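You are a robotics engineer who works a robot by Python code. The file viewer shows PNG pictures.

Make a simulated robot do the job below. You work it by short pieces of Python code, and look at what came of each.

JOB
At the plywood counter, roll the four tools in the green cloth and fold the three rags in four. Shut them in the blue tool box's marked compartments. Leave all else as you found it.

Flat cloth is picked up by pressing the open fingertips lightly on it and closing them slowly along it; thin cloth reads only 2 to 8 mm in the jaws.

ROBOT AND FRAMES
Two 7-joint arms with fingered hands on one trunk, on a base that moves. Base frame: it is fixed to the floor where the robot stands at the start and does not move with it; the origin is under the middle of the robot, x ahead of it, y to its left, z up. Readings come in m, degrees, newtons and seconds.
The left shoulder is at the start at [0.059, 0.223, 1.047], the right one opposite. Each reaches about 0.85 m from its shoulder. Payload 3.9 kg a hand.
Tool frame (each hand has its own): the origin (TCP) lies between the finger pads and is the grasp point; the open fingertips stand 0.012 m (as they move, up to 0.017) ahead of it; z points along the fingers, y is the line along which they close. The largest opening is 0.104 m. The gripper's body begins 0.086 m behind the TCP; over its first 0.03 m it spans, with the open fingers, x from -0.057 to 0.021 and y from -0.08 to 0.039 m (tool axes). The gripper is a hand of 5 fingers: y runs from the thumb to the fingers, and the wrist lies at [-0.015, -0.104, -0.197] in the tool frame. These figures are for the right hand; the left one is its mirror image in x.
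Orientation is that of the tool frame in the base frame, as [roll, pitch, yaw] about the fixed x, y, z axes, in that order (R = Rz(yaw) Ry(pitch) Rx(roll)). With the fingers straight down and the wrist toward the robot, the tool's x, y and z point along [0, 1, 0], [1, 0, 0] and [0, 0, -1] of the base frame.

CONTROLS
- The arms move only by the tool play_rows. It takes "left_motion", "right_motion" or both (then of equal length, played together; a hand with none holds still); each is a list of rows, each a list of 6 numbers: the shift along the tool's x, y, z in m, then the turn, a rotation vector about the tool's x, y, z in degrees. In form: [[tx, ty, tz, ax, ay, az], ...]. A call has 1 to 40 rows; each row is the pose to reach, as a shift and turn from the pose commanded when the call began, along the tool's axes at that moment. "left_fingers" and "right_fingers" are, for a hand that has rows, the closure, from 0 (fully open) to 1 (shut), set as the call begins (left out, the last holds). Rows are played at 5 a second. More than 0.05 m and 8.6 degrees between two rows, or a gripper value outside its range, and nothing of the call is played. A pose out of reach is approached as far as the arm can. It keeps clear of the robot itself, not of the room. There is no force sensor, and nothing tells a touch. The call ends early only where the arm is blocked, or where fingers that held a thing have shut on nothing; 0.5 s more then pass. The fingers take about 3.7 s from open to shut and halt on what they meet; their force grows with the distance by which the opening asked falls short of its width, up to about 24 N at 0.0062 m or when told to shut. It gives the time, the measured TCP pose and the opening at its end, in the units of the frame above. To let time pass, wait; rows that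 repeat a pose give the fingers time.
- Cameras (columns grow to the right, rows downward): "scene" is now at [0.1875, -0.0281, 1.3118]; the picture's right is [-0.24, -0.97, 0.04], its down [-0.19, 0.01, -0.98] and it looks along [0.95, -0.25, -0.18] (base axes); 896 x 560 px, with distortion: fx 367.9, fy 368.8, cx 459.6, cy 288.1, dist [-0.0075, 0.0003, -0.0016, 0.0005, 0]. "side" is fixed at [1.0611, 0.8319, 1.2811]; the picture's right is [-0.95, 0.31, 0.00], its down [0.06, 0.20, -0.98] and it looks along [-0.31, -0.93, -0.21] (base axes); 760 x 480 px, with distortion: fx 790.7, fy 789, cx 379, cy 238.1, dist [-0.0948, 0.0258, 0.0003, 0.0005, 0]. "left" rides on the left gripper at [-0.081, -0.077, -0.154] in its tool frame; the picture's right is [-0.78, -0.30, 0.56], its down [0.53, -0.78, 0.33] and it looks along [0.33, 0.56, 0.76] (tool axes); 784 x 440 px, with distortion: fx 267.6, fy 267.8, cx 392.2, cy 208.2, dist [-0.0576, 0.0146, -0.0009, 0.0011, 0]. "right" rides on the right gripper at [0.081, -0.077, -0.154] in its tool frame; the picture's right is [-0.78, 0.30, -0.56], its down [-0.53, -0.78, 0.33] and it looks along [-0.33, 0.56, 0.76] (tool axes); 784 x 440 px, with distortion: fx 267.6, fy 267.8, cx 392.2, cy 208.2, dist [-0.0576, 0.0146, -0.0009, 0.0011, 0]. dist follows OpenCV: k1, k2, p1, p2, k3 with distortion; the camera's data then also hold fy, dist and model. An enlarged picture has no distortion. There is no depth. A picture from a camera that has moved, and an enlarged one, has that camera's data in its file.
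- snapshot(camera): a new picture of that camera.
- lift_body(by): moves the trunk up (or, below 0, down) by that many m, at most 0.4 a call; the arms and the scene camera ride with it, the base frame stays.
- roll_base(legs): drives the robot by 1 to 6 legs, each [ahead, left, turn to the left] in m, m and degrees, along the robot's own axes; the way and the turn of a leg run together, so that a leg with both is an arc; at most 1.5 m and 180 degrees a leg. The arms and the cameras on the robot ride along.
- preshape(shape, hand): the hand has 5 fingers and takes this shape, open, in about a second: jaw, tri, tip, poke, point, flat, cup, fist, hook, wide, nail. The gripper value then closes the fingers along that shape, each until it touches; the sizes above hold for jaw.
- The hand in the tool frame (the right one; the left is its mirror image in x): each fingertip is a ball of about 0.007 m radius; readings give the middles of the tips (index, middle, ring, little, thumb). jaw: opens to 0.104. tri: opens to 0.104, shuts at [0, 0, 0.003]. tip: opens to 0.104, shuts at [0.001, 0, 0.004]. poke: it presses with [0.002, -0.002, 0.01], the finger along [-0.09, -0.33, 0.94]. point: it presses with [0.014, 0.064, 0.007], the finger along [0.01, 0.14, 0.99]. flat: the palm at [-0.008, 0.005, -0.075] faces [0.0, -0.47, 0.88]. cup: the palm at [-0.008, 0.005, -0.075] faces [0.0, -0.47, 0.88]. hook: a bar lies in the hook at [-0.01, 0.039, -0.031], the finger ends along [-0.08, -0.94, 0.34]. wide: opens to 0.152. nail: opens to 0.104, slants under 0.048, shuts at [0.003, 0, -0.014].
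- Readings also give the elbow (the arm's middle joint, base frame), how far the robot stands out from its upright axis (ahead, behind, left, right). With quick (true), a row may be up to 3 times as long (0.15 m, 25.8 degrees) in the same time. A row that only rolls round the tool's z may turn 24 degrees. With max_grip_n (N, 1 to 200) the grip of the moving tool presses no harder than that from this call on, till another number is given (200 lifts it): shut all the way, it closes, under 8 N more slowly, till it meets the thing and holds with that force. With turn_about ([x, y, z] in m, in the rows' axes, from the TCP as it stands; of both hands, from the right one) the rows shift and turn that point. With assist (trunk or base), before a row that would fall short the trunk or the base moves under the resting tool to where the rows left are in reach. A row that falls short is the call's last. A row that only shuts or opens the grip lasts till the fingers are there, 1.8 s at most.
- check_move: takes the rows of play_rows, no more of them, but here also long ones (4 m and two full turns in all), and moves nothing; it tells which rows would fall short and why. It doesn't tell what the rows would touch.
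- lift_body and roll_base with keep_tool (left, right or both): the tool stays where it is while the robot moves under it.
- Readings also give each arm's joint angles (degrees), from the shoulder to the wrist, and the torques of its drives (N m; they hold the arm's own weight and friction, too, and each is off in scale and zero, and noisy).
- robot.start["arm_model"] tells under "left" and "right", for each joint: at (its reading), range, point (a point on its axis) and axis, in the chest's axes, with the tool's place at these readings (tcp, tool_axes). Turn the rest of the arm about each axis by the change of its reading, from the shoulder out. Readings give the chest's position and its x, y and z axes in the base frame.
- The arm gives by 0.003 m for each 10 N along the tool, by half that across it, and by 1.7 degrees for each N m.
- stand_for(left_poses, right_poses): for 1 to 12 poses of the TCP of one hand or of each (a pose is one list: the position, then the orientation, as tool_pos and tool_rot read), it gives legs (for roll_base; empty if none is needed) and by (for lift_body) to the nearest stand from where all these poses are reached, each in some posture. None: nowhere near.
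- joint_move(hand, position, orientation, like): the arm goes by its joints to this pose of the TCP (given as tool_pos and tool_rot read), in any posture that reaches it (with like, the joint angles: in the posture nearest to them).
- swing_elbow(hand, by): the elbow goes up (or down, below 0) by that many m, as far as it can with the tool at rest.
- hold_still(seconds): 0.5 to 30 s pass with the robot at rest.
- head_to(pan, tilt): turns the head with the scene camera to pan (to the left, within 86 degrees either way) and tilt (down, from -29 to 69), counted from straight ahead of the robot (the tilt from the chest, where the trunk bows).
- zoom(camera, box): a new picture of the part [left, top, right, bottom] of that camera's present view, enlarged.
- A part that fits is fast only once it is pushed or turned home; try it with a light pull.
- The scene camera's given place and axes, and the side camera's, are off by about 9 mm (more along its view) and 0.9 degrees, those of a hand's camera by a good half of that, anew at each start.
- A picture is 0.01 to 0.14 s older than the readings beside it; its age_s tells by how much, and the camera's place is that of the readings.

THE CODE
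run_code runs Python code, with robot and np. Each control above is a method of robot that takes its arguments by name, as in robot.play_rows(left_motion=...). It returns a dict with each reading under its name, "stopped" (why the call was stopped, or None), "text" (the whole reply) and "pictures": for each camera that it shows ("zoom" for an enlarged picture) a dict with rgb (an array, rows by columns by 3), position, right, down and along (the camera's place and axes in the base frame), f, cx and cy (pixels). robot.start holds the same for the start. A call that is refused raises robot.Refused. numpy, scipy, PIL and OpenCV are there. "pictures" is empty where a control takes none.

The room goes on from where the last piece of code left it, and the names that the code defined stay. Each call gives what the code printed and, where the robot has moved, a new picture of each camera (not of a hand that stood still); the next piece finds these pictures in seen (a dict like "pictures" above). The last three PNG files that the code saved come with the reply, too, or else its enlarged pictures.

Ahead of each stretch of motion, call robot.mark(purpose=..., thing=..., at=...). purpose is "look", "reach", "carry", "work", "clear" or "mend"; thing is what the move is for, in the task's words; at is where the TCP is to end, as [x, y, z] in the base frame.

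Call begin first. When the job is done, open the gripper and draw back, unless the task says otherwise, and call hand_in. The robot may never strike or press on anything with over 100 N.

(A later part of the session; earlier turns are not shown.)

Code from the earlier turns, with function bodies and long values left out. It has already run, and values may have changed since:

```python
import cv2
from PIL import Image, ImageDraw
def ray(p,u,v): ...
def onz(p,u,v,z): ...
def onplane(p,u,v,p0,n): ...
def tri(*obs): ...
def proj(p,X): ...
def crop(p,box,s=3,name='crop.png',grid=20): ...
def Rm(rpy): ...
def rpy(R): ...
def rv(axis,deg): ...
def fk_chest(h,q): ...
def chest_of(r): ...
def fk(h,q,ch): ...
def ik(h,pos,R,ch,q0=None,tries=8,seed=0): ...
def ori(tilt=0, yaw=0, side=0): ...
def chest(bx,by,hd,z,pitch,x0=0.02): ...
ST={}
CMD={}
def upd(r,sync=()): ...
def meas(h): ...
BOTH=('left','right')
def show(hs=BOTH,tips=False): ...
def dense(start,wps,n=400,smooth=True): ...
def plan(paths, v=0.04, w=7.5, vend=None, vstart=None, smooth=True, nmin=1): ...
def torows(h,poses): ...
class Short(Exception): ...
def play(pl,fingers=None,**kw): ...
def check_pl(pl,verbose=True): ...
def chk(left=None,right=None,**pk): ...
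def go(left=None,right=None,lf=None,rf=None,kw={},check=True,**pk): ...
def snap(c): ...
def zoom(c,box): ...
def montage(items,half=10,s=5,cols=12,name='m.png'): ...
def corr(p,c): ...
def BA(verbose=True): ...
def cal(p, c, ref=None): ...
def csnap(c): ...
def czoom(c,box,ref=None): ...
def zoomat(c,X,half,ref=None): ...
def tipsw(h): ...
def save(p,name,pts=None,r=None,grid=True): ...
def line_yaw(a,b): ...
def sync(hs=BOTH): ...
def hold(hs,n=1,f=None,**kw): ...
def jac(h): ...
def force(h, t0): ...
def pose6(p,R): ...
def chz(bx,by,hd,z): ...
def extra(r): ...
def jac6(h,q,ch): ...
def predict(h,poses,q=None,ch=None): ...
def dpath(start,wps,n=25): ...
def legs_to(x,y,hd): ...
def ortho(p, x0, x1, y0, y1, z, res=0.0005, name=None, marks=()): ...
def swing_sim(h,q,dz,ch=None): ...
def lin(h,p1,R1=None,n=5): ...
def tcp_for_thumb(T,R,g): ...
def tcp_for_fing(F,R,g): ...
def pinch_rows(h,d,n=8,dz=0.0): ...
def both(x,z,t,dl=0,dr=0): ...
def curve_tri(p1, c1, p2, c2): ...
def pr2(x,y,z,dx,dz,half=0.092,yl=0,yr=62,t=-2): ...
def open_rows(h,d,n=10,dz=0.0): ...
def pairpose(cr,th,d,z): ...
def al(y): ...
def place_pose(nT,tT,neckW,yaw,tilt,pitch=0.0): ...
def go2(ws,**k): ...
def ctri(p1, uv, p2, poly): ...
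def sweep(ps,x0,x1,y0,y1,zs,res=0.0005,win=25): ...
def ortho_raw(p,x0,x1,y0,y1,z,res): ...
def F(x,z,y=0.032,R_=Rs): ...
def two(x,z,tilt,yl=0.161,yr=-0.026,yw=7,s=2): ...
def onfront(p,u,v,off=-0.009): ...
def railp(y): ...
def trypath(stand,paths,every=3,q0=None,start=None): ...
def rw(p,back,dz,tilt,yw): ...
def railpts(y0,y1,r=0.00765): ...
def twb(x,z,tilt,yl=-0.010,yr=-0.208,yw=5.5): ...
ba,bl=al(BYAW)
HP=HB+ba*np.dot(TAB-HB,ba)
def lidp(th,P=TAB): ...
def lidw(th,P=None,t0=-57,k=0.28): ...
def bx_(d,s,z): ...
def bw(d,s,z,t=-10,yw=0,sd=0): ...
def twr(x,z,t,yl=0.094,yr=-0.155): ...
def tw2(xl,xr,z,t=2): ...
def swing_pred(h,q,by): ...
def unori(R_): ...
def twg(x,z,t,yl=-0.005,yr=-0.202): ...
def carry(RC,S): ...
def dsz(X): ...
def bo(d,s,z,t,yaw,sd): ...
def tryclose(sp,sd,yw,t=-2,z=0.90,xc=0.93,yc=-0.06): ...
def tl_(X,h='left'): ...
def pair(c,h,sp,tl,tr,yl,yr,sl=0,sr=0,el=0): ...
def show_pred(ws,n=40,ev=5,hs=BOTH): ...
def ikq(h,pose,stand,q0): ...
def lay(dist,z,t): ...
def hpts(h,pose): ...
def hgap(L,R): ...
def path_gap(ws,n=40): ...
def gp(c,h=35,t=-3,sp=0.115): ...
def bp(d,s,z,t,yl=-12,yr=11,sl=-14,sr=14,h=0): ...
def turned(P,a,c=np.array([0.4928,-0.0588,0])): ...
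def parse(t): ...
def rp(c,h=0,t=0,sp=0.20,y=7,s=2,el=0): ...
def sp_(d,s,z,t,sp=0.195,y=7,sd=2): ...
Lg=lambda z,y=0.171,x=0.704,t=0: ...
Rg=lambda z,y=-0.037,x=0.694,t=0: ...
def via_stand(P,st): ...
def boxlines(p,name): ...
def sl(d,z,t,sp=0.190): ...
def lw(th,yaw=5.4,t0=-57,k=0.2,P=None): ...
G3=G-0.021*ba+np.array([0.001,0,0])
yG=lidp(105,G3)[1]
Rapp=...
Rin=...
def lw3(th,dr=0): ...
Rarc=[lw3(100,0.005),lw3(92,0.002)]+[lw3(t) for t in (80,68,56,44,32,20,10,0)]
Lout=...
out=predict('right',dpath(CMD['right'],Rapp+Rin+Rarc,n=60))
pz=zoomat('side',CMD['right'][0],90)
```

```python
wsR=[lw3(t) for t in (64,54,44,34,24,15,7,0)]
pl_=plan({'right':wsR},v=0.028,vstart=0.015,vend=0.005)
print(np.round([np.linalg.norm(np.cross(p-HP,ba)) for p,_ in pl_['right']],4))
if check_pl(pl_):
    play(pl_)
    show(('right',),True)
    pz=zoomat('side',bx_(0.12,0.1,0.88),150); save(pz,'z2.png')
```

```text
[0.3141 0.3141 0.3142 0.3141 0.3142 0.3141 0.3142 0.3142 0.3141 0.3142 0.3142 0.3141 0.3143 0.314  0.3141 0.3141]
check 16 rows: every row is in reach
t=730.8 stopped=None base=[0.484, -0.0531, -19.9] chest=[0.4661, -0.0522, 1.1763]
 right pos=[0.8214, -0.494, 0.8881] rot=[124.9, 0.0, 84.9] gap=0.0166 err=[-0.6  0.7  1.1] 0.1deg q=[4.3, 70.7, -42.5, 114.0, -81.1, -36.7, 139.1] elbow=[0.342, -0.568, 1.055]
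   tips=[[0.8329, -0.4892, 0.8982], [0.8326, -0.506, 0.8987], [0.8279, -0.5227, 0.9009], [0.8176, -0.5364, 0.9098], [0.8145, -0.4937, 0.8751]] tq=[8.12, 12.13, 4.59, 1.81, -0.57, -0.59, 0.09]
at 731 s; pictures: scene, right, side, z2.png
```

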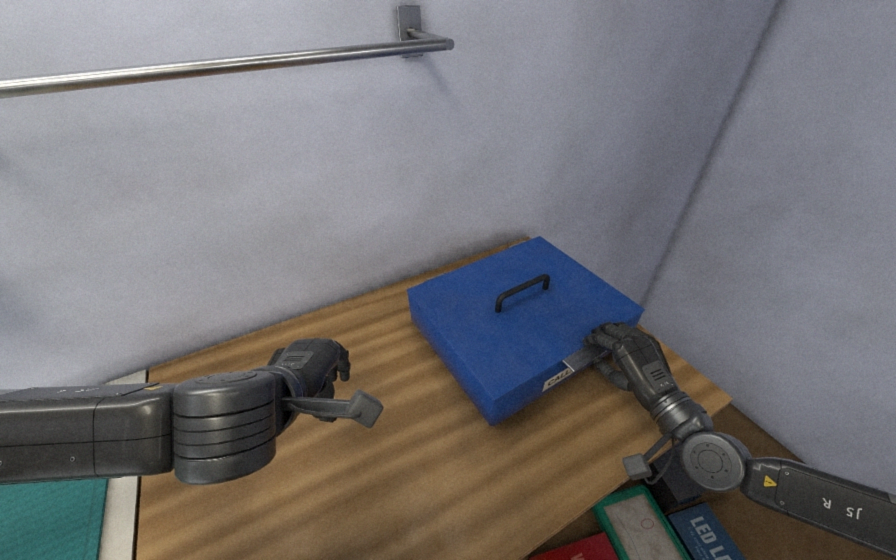

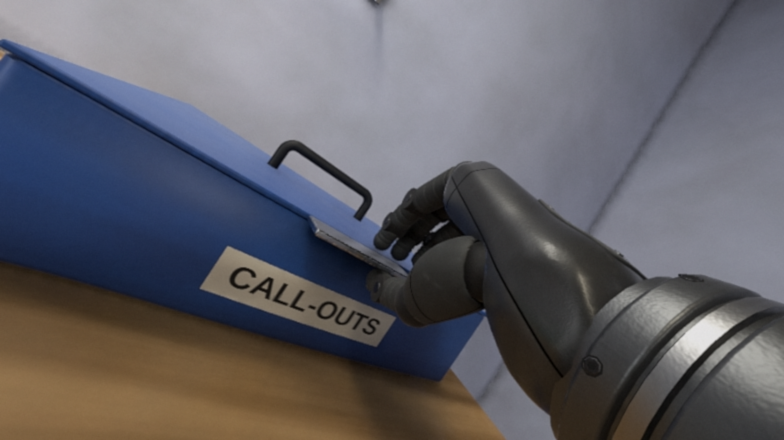

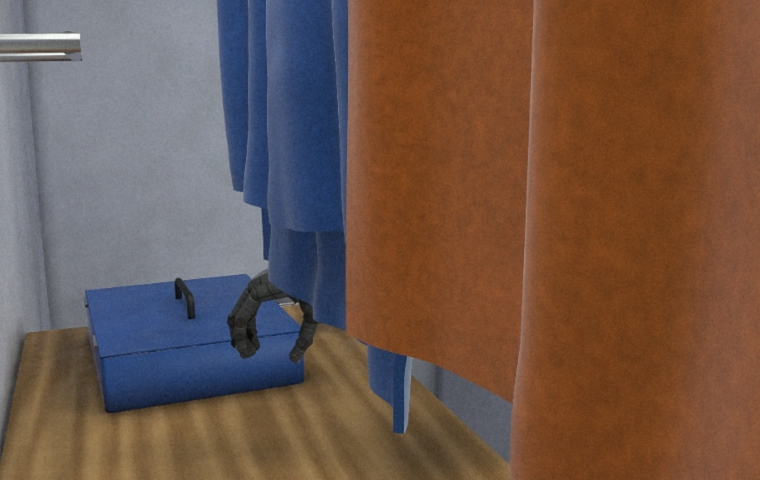

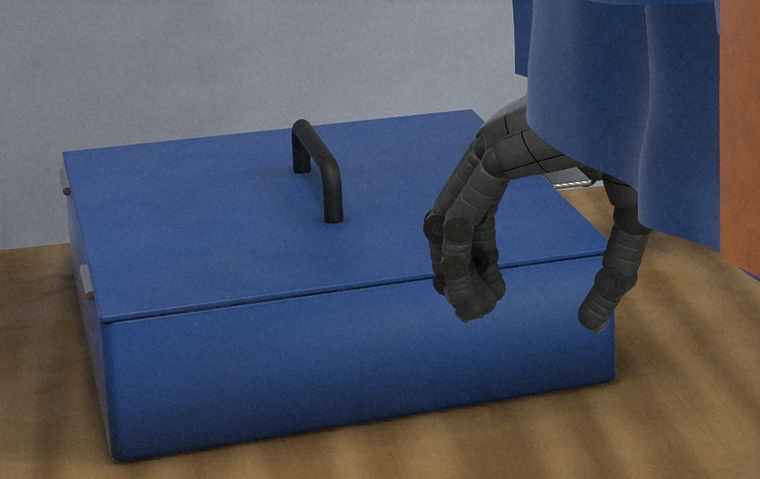

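```python
p0,R0r=CMD['right']; f_=np.array([0.9956,0.094,0])
ws=[(p0-0.012*f_+[0,0,-0.001],R0r),(p0-0.045*f_+[0,0,0.0],R0r),(p0-0.085*f_+[0,-0.005,0.03],ori(-52,-8)),(p0-0.11*f_+[0,-0.01,0.075],ori(-48,-12))]
out=predict('right',dpath(CMD['right'],ws,n=20))
for o in out[::5]+[out[-1]]: print('  R ',np.round(o[0]),np.round(o[1],3),np.round(o[2],3),round(o[3],4))
robot.mark(purpose='clear',thing='lid of the blue tool box',at=list(map(float,ws[-1][0])))
go(right=ws,rf=0.45,v=0.02,vstart=0.002,vend=0.01,kw=dict(max_grip_n=200))
show(BOTH,True)
pz=zoomat('left',bx_(0.12,0.0,0.87),190); save(pz,'z1.png')
pz=zoomat('right',bx_(0.0,0.13,0.87),200); save(pz,'z2.png')
pz=zoomat('side',bx_(0.12,0.1,0.88),150); save(pz,'z3.png')
```

```text
R  [  5.  71. -43. 113. -82. -36. 140.] [ 0.342 -0.566  1.055] [ 0.6   -0.49   0.915] 0.0
  R  [ -2.  77. -43. 116. -86. -44. 146.] [ 0.328 -0.574  1.09 ] [ 0.561 -0.494  0.914] 0.0
  R  [ -6.  87. -44. 123. -81. -51. 146.] [ 0.325 -0.583  1.143] [ 0.529 -0.493  0.938] 0.0
  R  [ -8.  99. -47. 130. -74. -58. 146.] [ 0.334 -0.586  1.207] [ 0.508 -0.489  0.978] 0.0
  R  [ -6. 108. -49. 136. -68. -61. 148.] [ 0.344 -0.579  1.26 ] [ 0.498 -0.485  1.016] 0.0
t=733.9 stopped=None base=[0.484, -0.0531, -19.9] chest=[0.4659, -0.0524, 1.1763]
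 left pos=[0.8999, -0.085, 0.9405] rot=[170.0, 0.1, 64.0] gap=0.0389 err=[-0.1 -0.   0.5] 0.1deg q=[83.2, 47.0, -94.8, 138.3, 30.4, -84.9, 89.4] elbow=[0.878, 0.277, 1.1371]
   tips=[[0.9218, -0.1031, 0.9411], [0.9287, -0.0869, 0.941], [0.9374, -0.0718, 0.9441], [0.9436, -0.0589, 0.9577], [0.8754, -0.0729, 0.932]] tq=[16.48, 1.5, 5.23, 0.7, -0.84, 0.0, 0.07]
 right pos=[0.7129, -0.5147, 0.962] rot=[131.7, 0.0, 77.9] gap=0.057 err=[0.4 0.4 0. ] 0.3deg q=[-6.9, 107.9, -48.6, 136.5, -67.4, -62.0, 146.9] elbow=[0.345, -0.581, 1.259]
   tips=[[0.74, -0.5152, 0.9853], [0.7366, -0.5314, 0.9861], [0.7307, -0.5476, 0.9883], [0.7205, -0.5596, 0.9986], [0.6914, -0.5099, 0.9331]] tq=[5.42, 12.71, 3.45, 0.17, -0.69, -0.52, 0.12]
at 734 s; pictures: scene, right, side, z1.png, z2.png, z3.png
```

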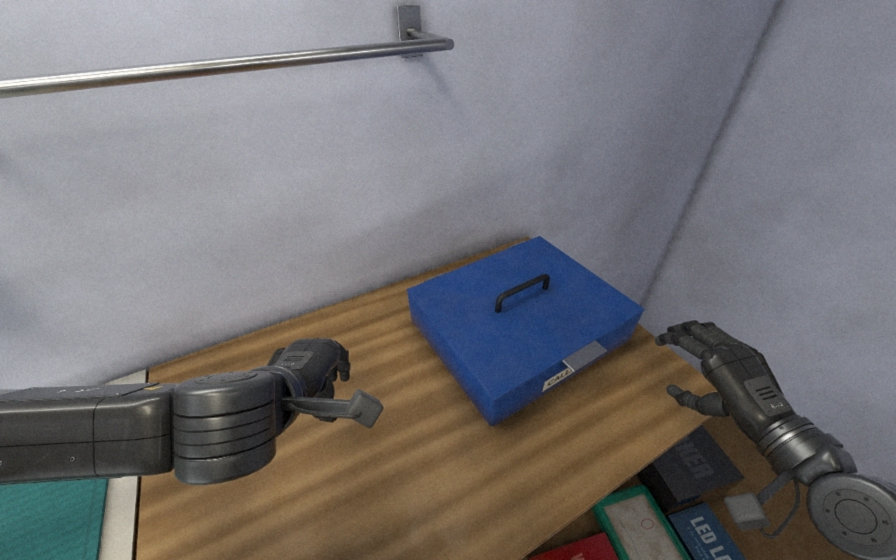

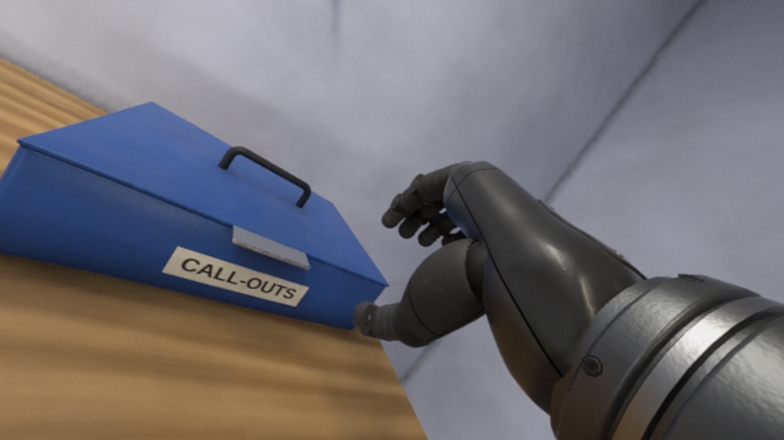

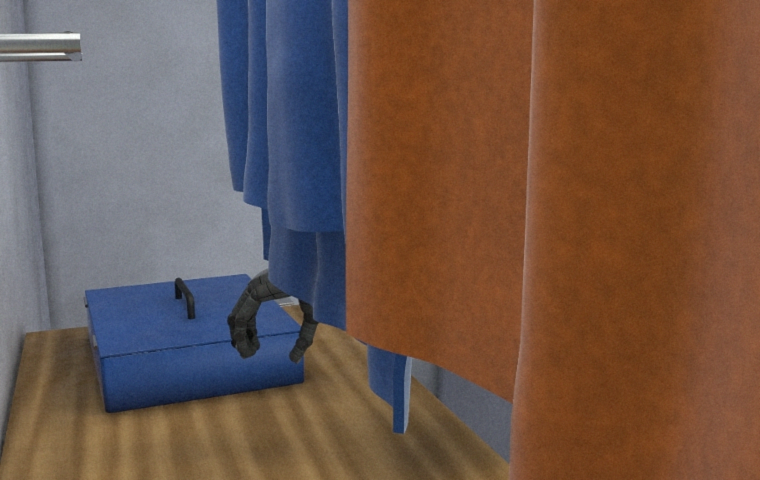

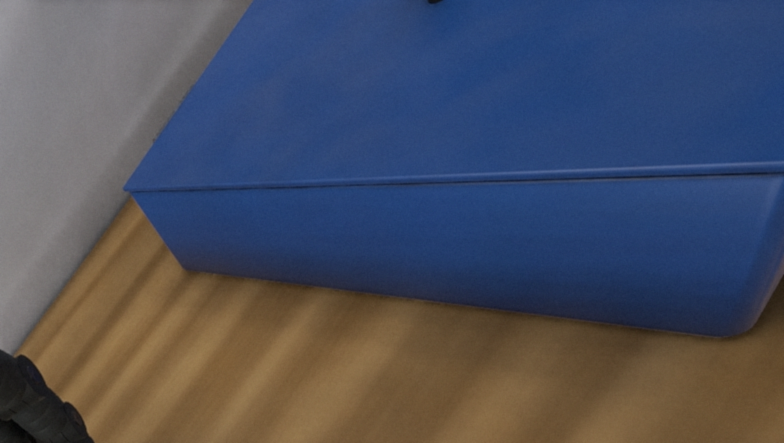

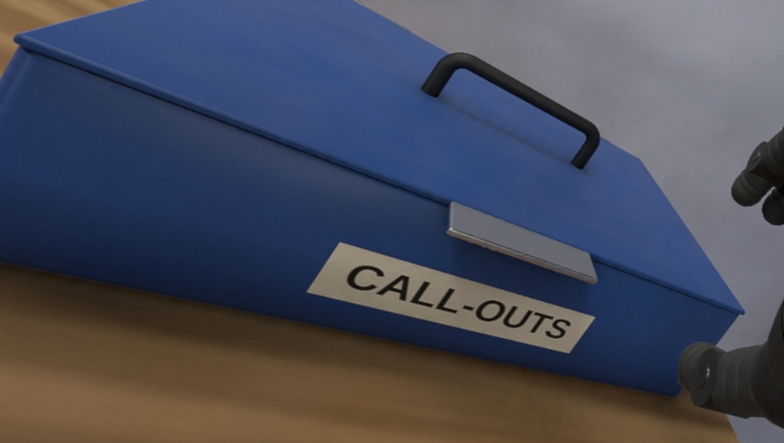

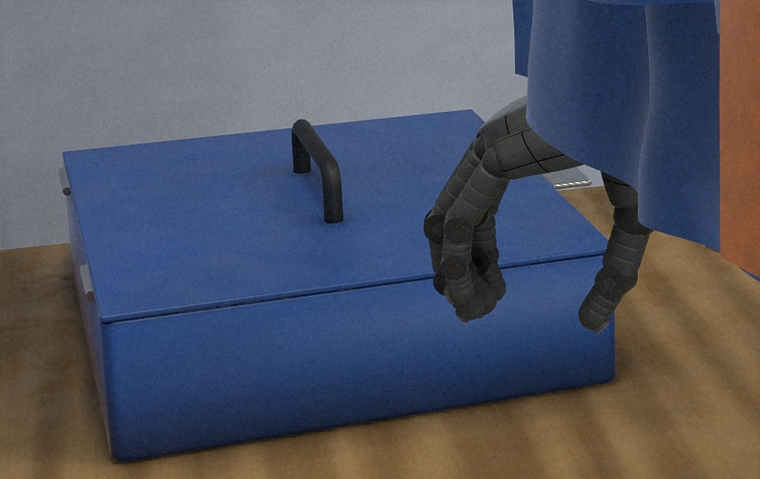

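```python
a=robot.start['pictures']['side']['rgb']; b=snap('side')['rgb']
Image.fromarray(np.vstack([a,b])).save('cmp.png')
box=(60,255,330,430)
A=Image.fromarray(a).crop(box).resize((810,525),Image.LANCZOS); B=Image.fromarray(b).crop(box).resize((810,525),Image.LANCZOS)
Image.fromarray(np.vstack([np.array(A),np.array(B)])).save('cmp2.png')
dd=np.abs(cv2.GaussianBlur(a,(3,3),0).astype(int)-cv2.GaussianBlur(b,(3,3),0).astype(int)).max(2)
Image.fromarray(np.clip(dd*5,0,255).astype('u1')).save('cmp3.png')
```

```text
at 734 s; pictures: cmp.png, cmp2.png, cmp3.png
```

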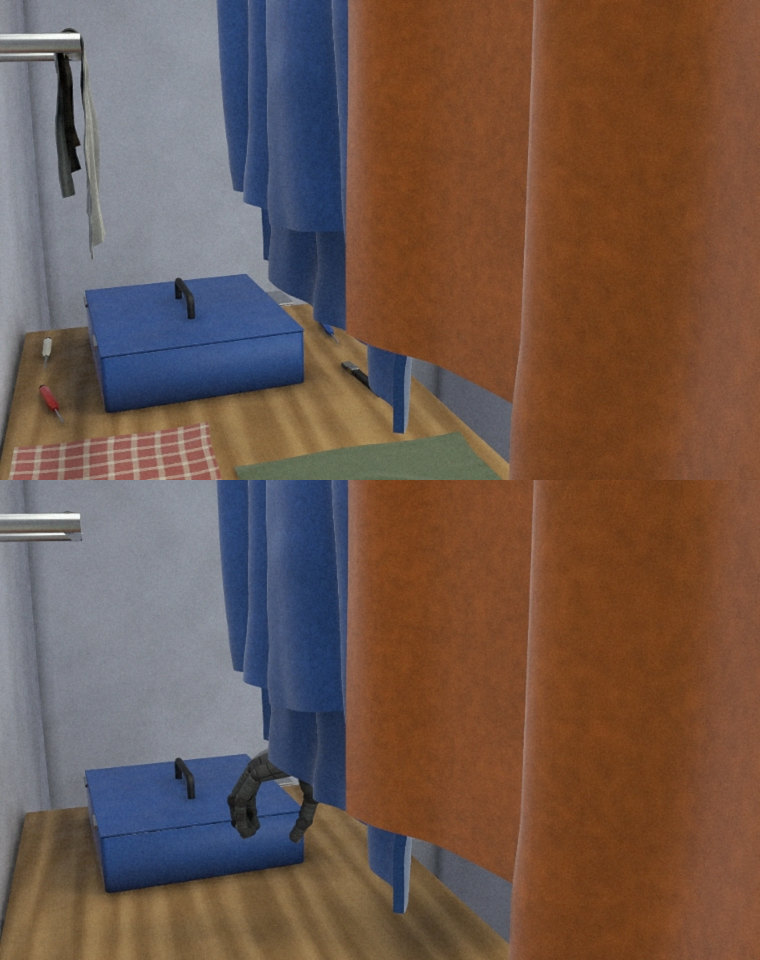

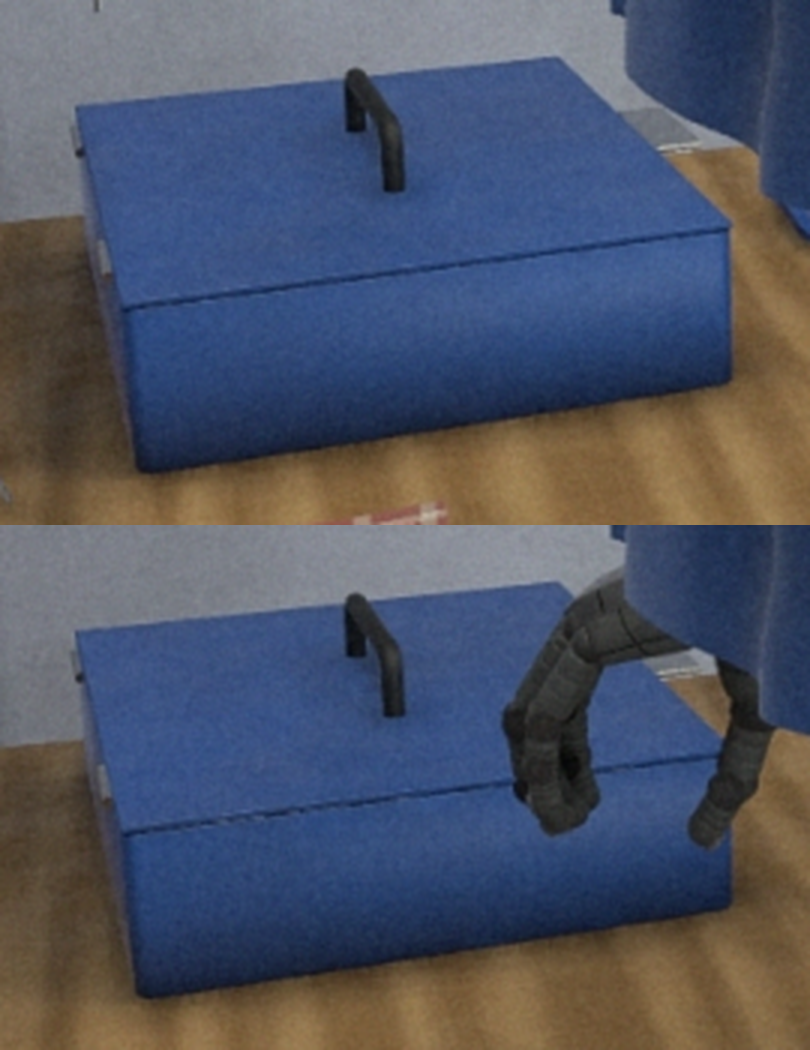

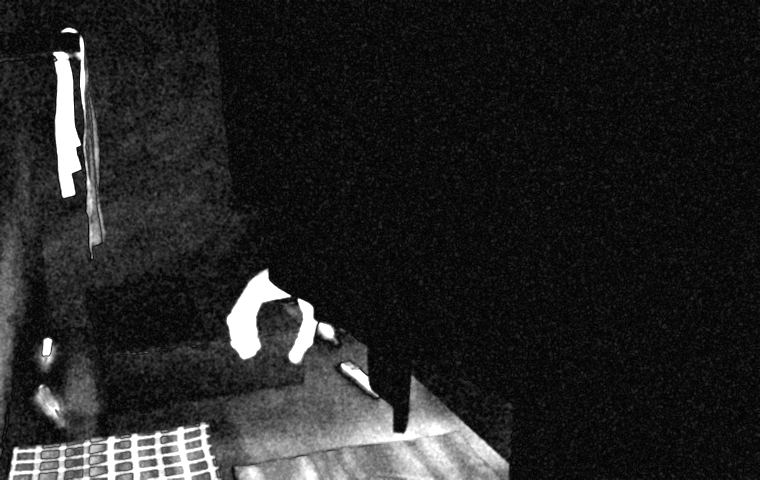

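```python
hd=np.radians(ST['robot x, y, heading'][2]); back=-0.18*np.array([np.cos(hd),np.sin(hd),0])
robot.mark(purpose='clear',thing='blue tool box',at=list(map(float,CMD['left'][0]+back)))
r=upd(robot.roll_base(legs=[[-0.18,0,0]]),BOTH); print(r['stopped'])
go(left=[(CMD['left'][0]+[0.005,0,0.02],CMD['left'][1])],right=[(CMD['right'][0]+[0,0,-0.02],CMD['right'][1])],lf=0.0,rf=0.0,v=0.004,nmin=8)
show(BOTH,False)
```

```text
None
t=738.1 stopped=None base=[0.3148, 0.0004, -19.8] chest=[0.2973, 0.0088, 1.1763]
 left pos=[0.7369, -0.0229, 0.9602] rot=[170.0, 0.1, 64.0] gap=0.1017 err=[ 3.9 -0.3 -1.7] 0.3deg q=[85.5, 47.8, -92.2, 138.3, 34.6, -85.0, 87.5] elbow=[0.709, 0.342, 1.147]
 right pos=[0.5442, -0.4534, 0.9423] rot=[132.0, -0.1, 77.9] gap=0.098 err=[ 3.7 -1.1 -1.2] 0.2deg q=[-7.9, 103.8, -48.4, 134.2, -68.9, -61.0, 145.5] elbow=[0.172, -0.524, 1.235]
at 738 s; pictures: scene, right, left, side
```

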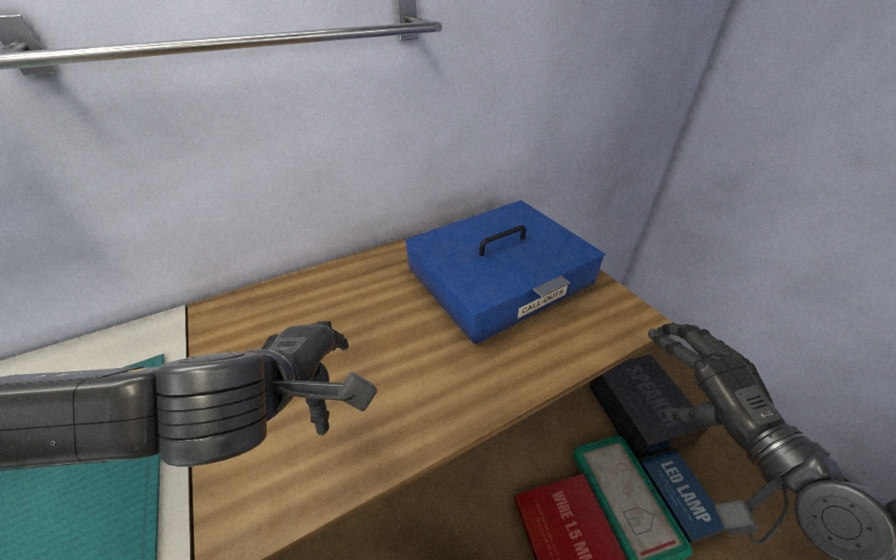

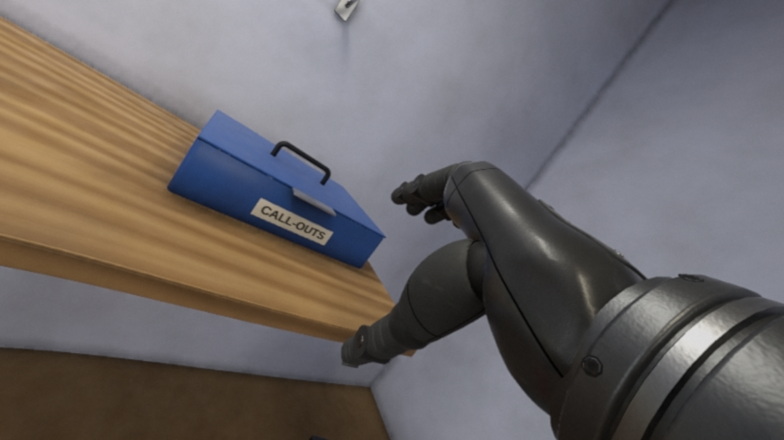

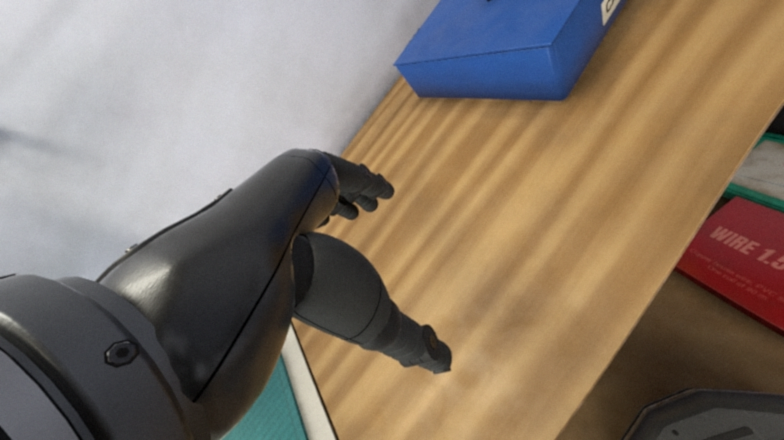

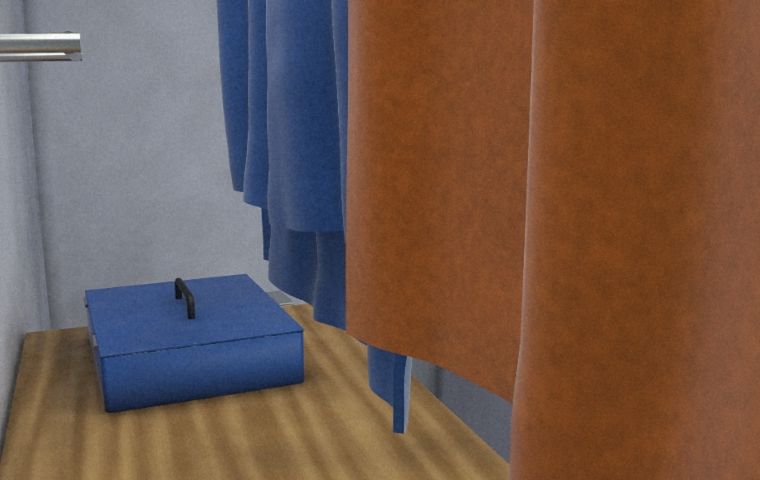

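Request:
hand_in()

```text
Handed in.
```

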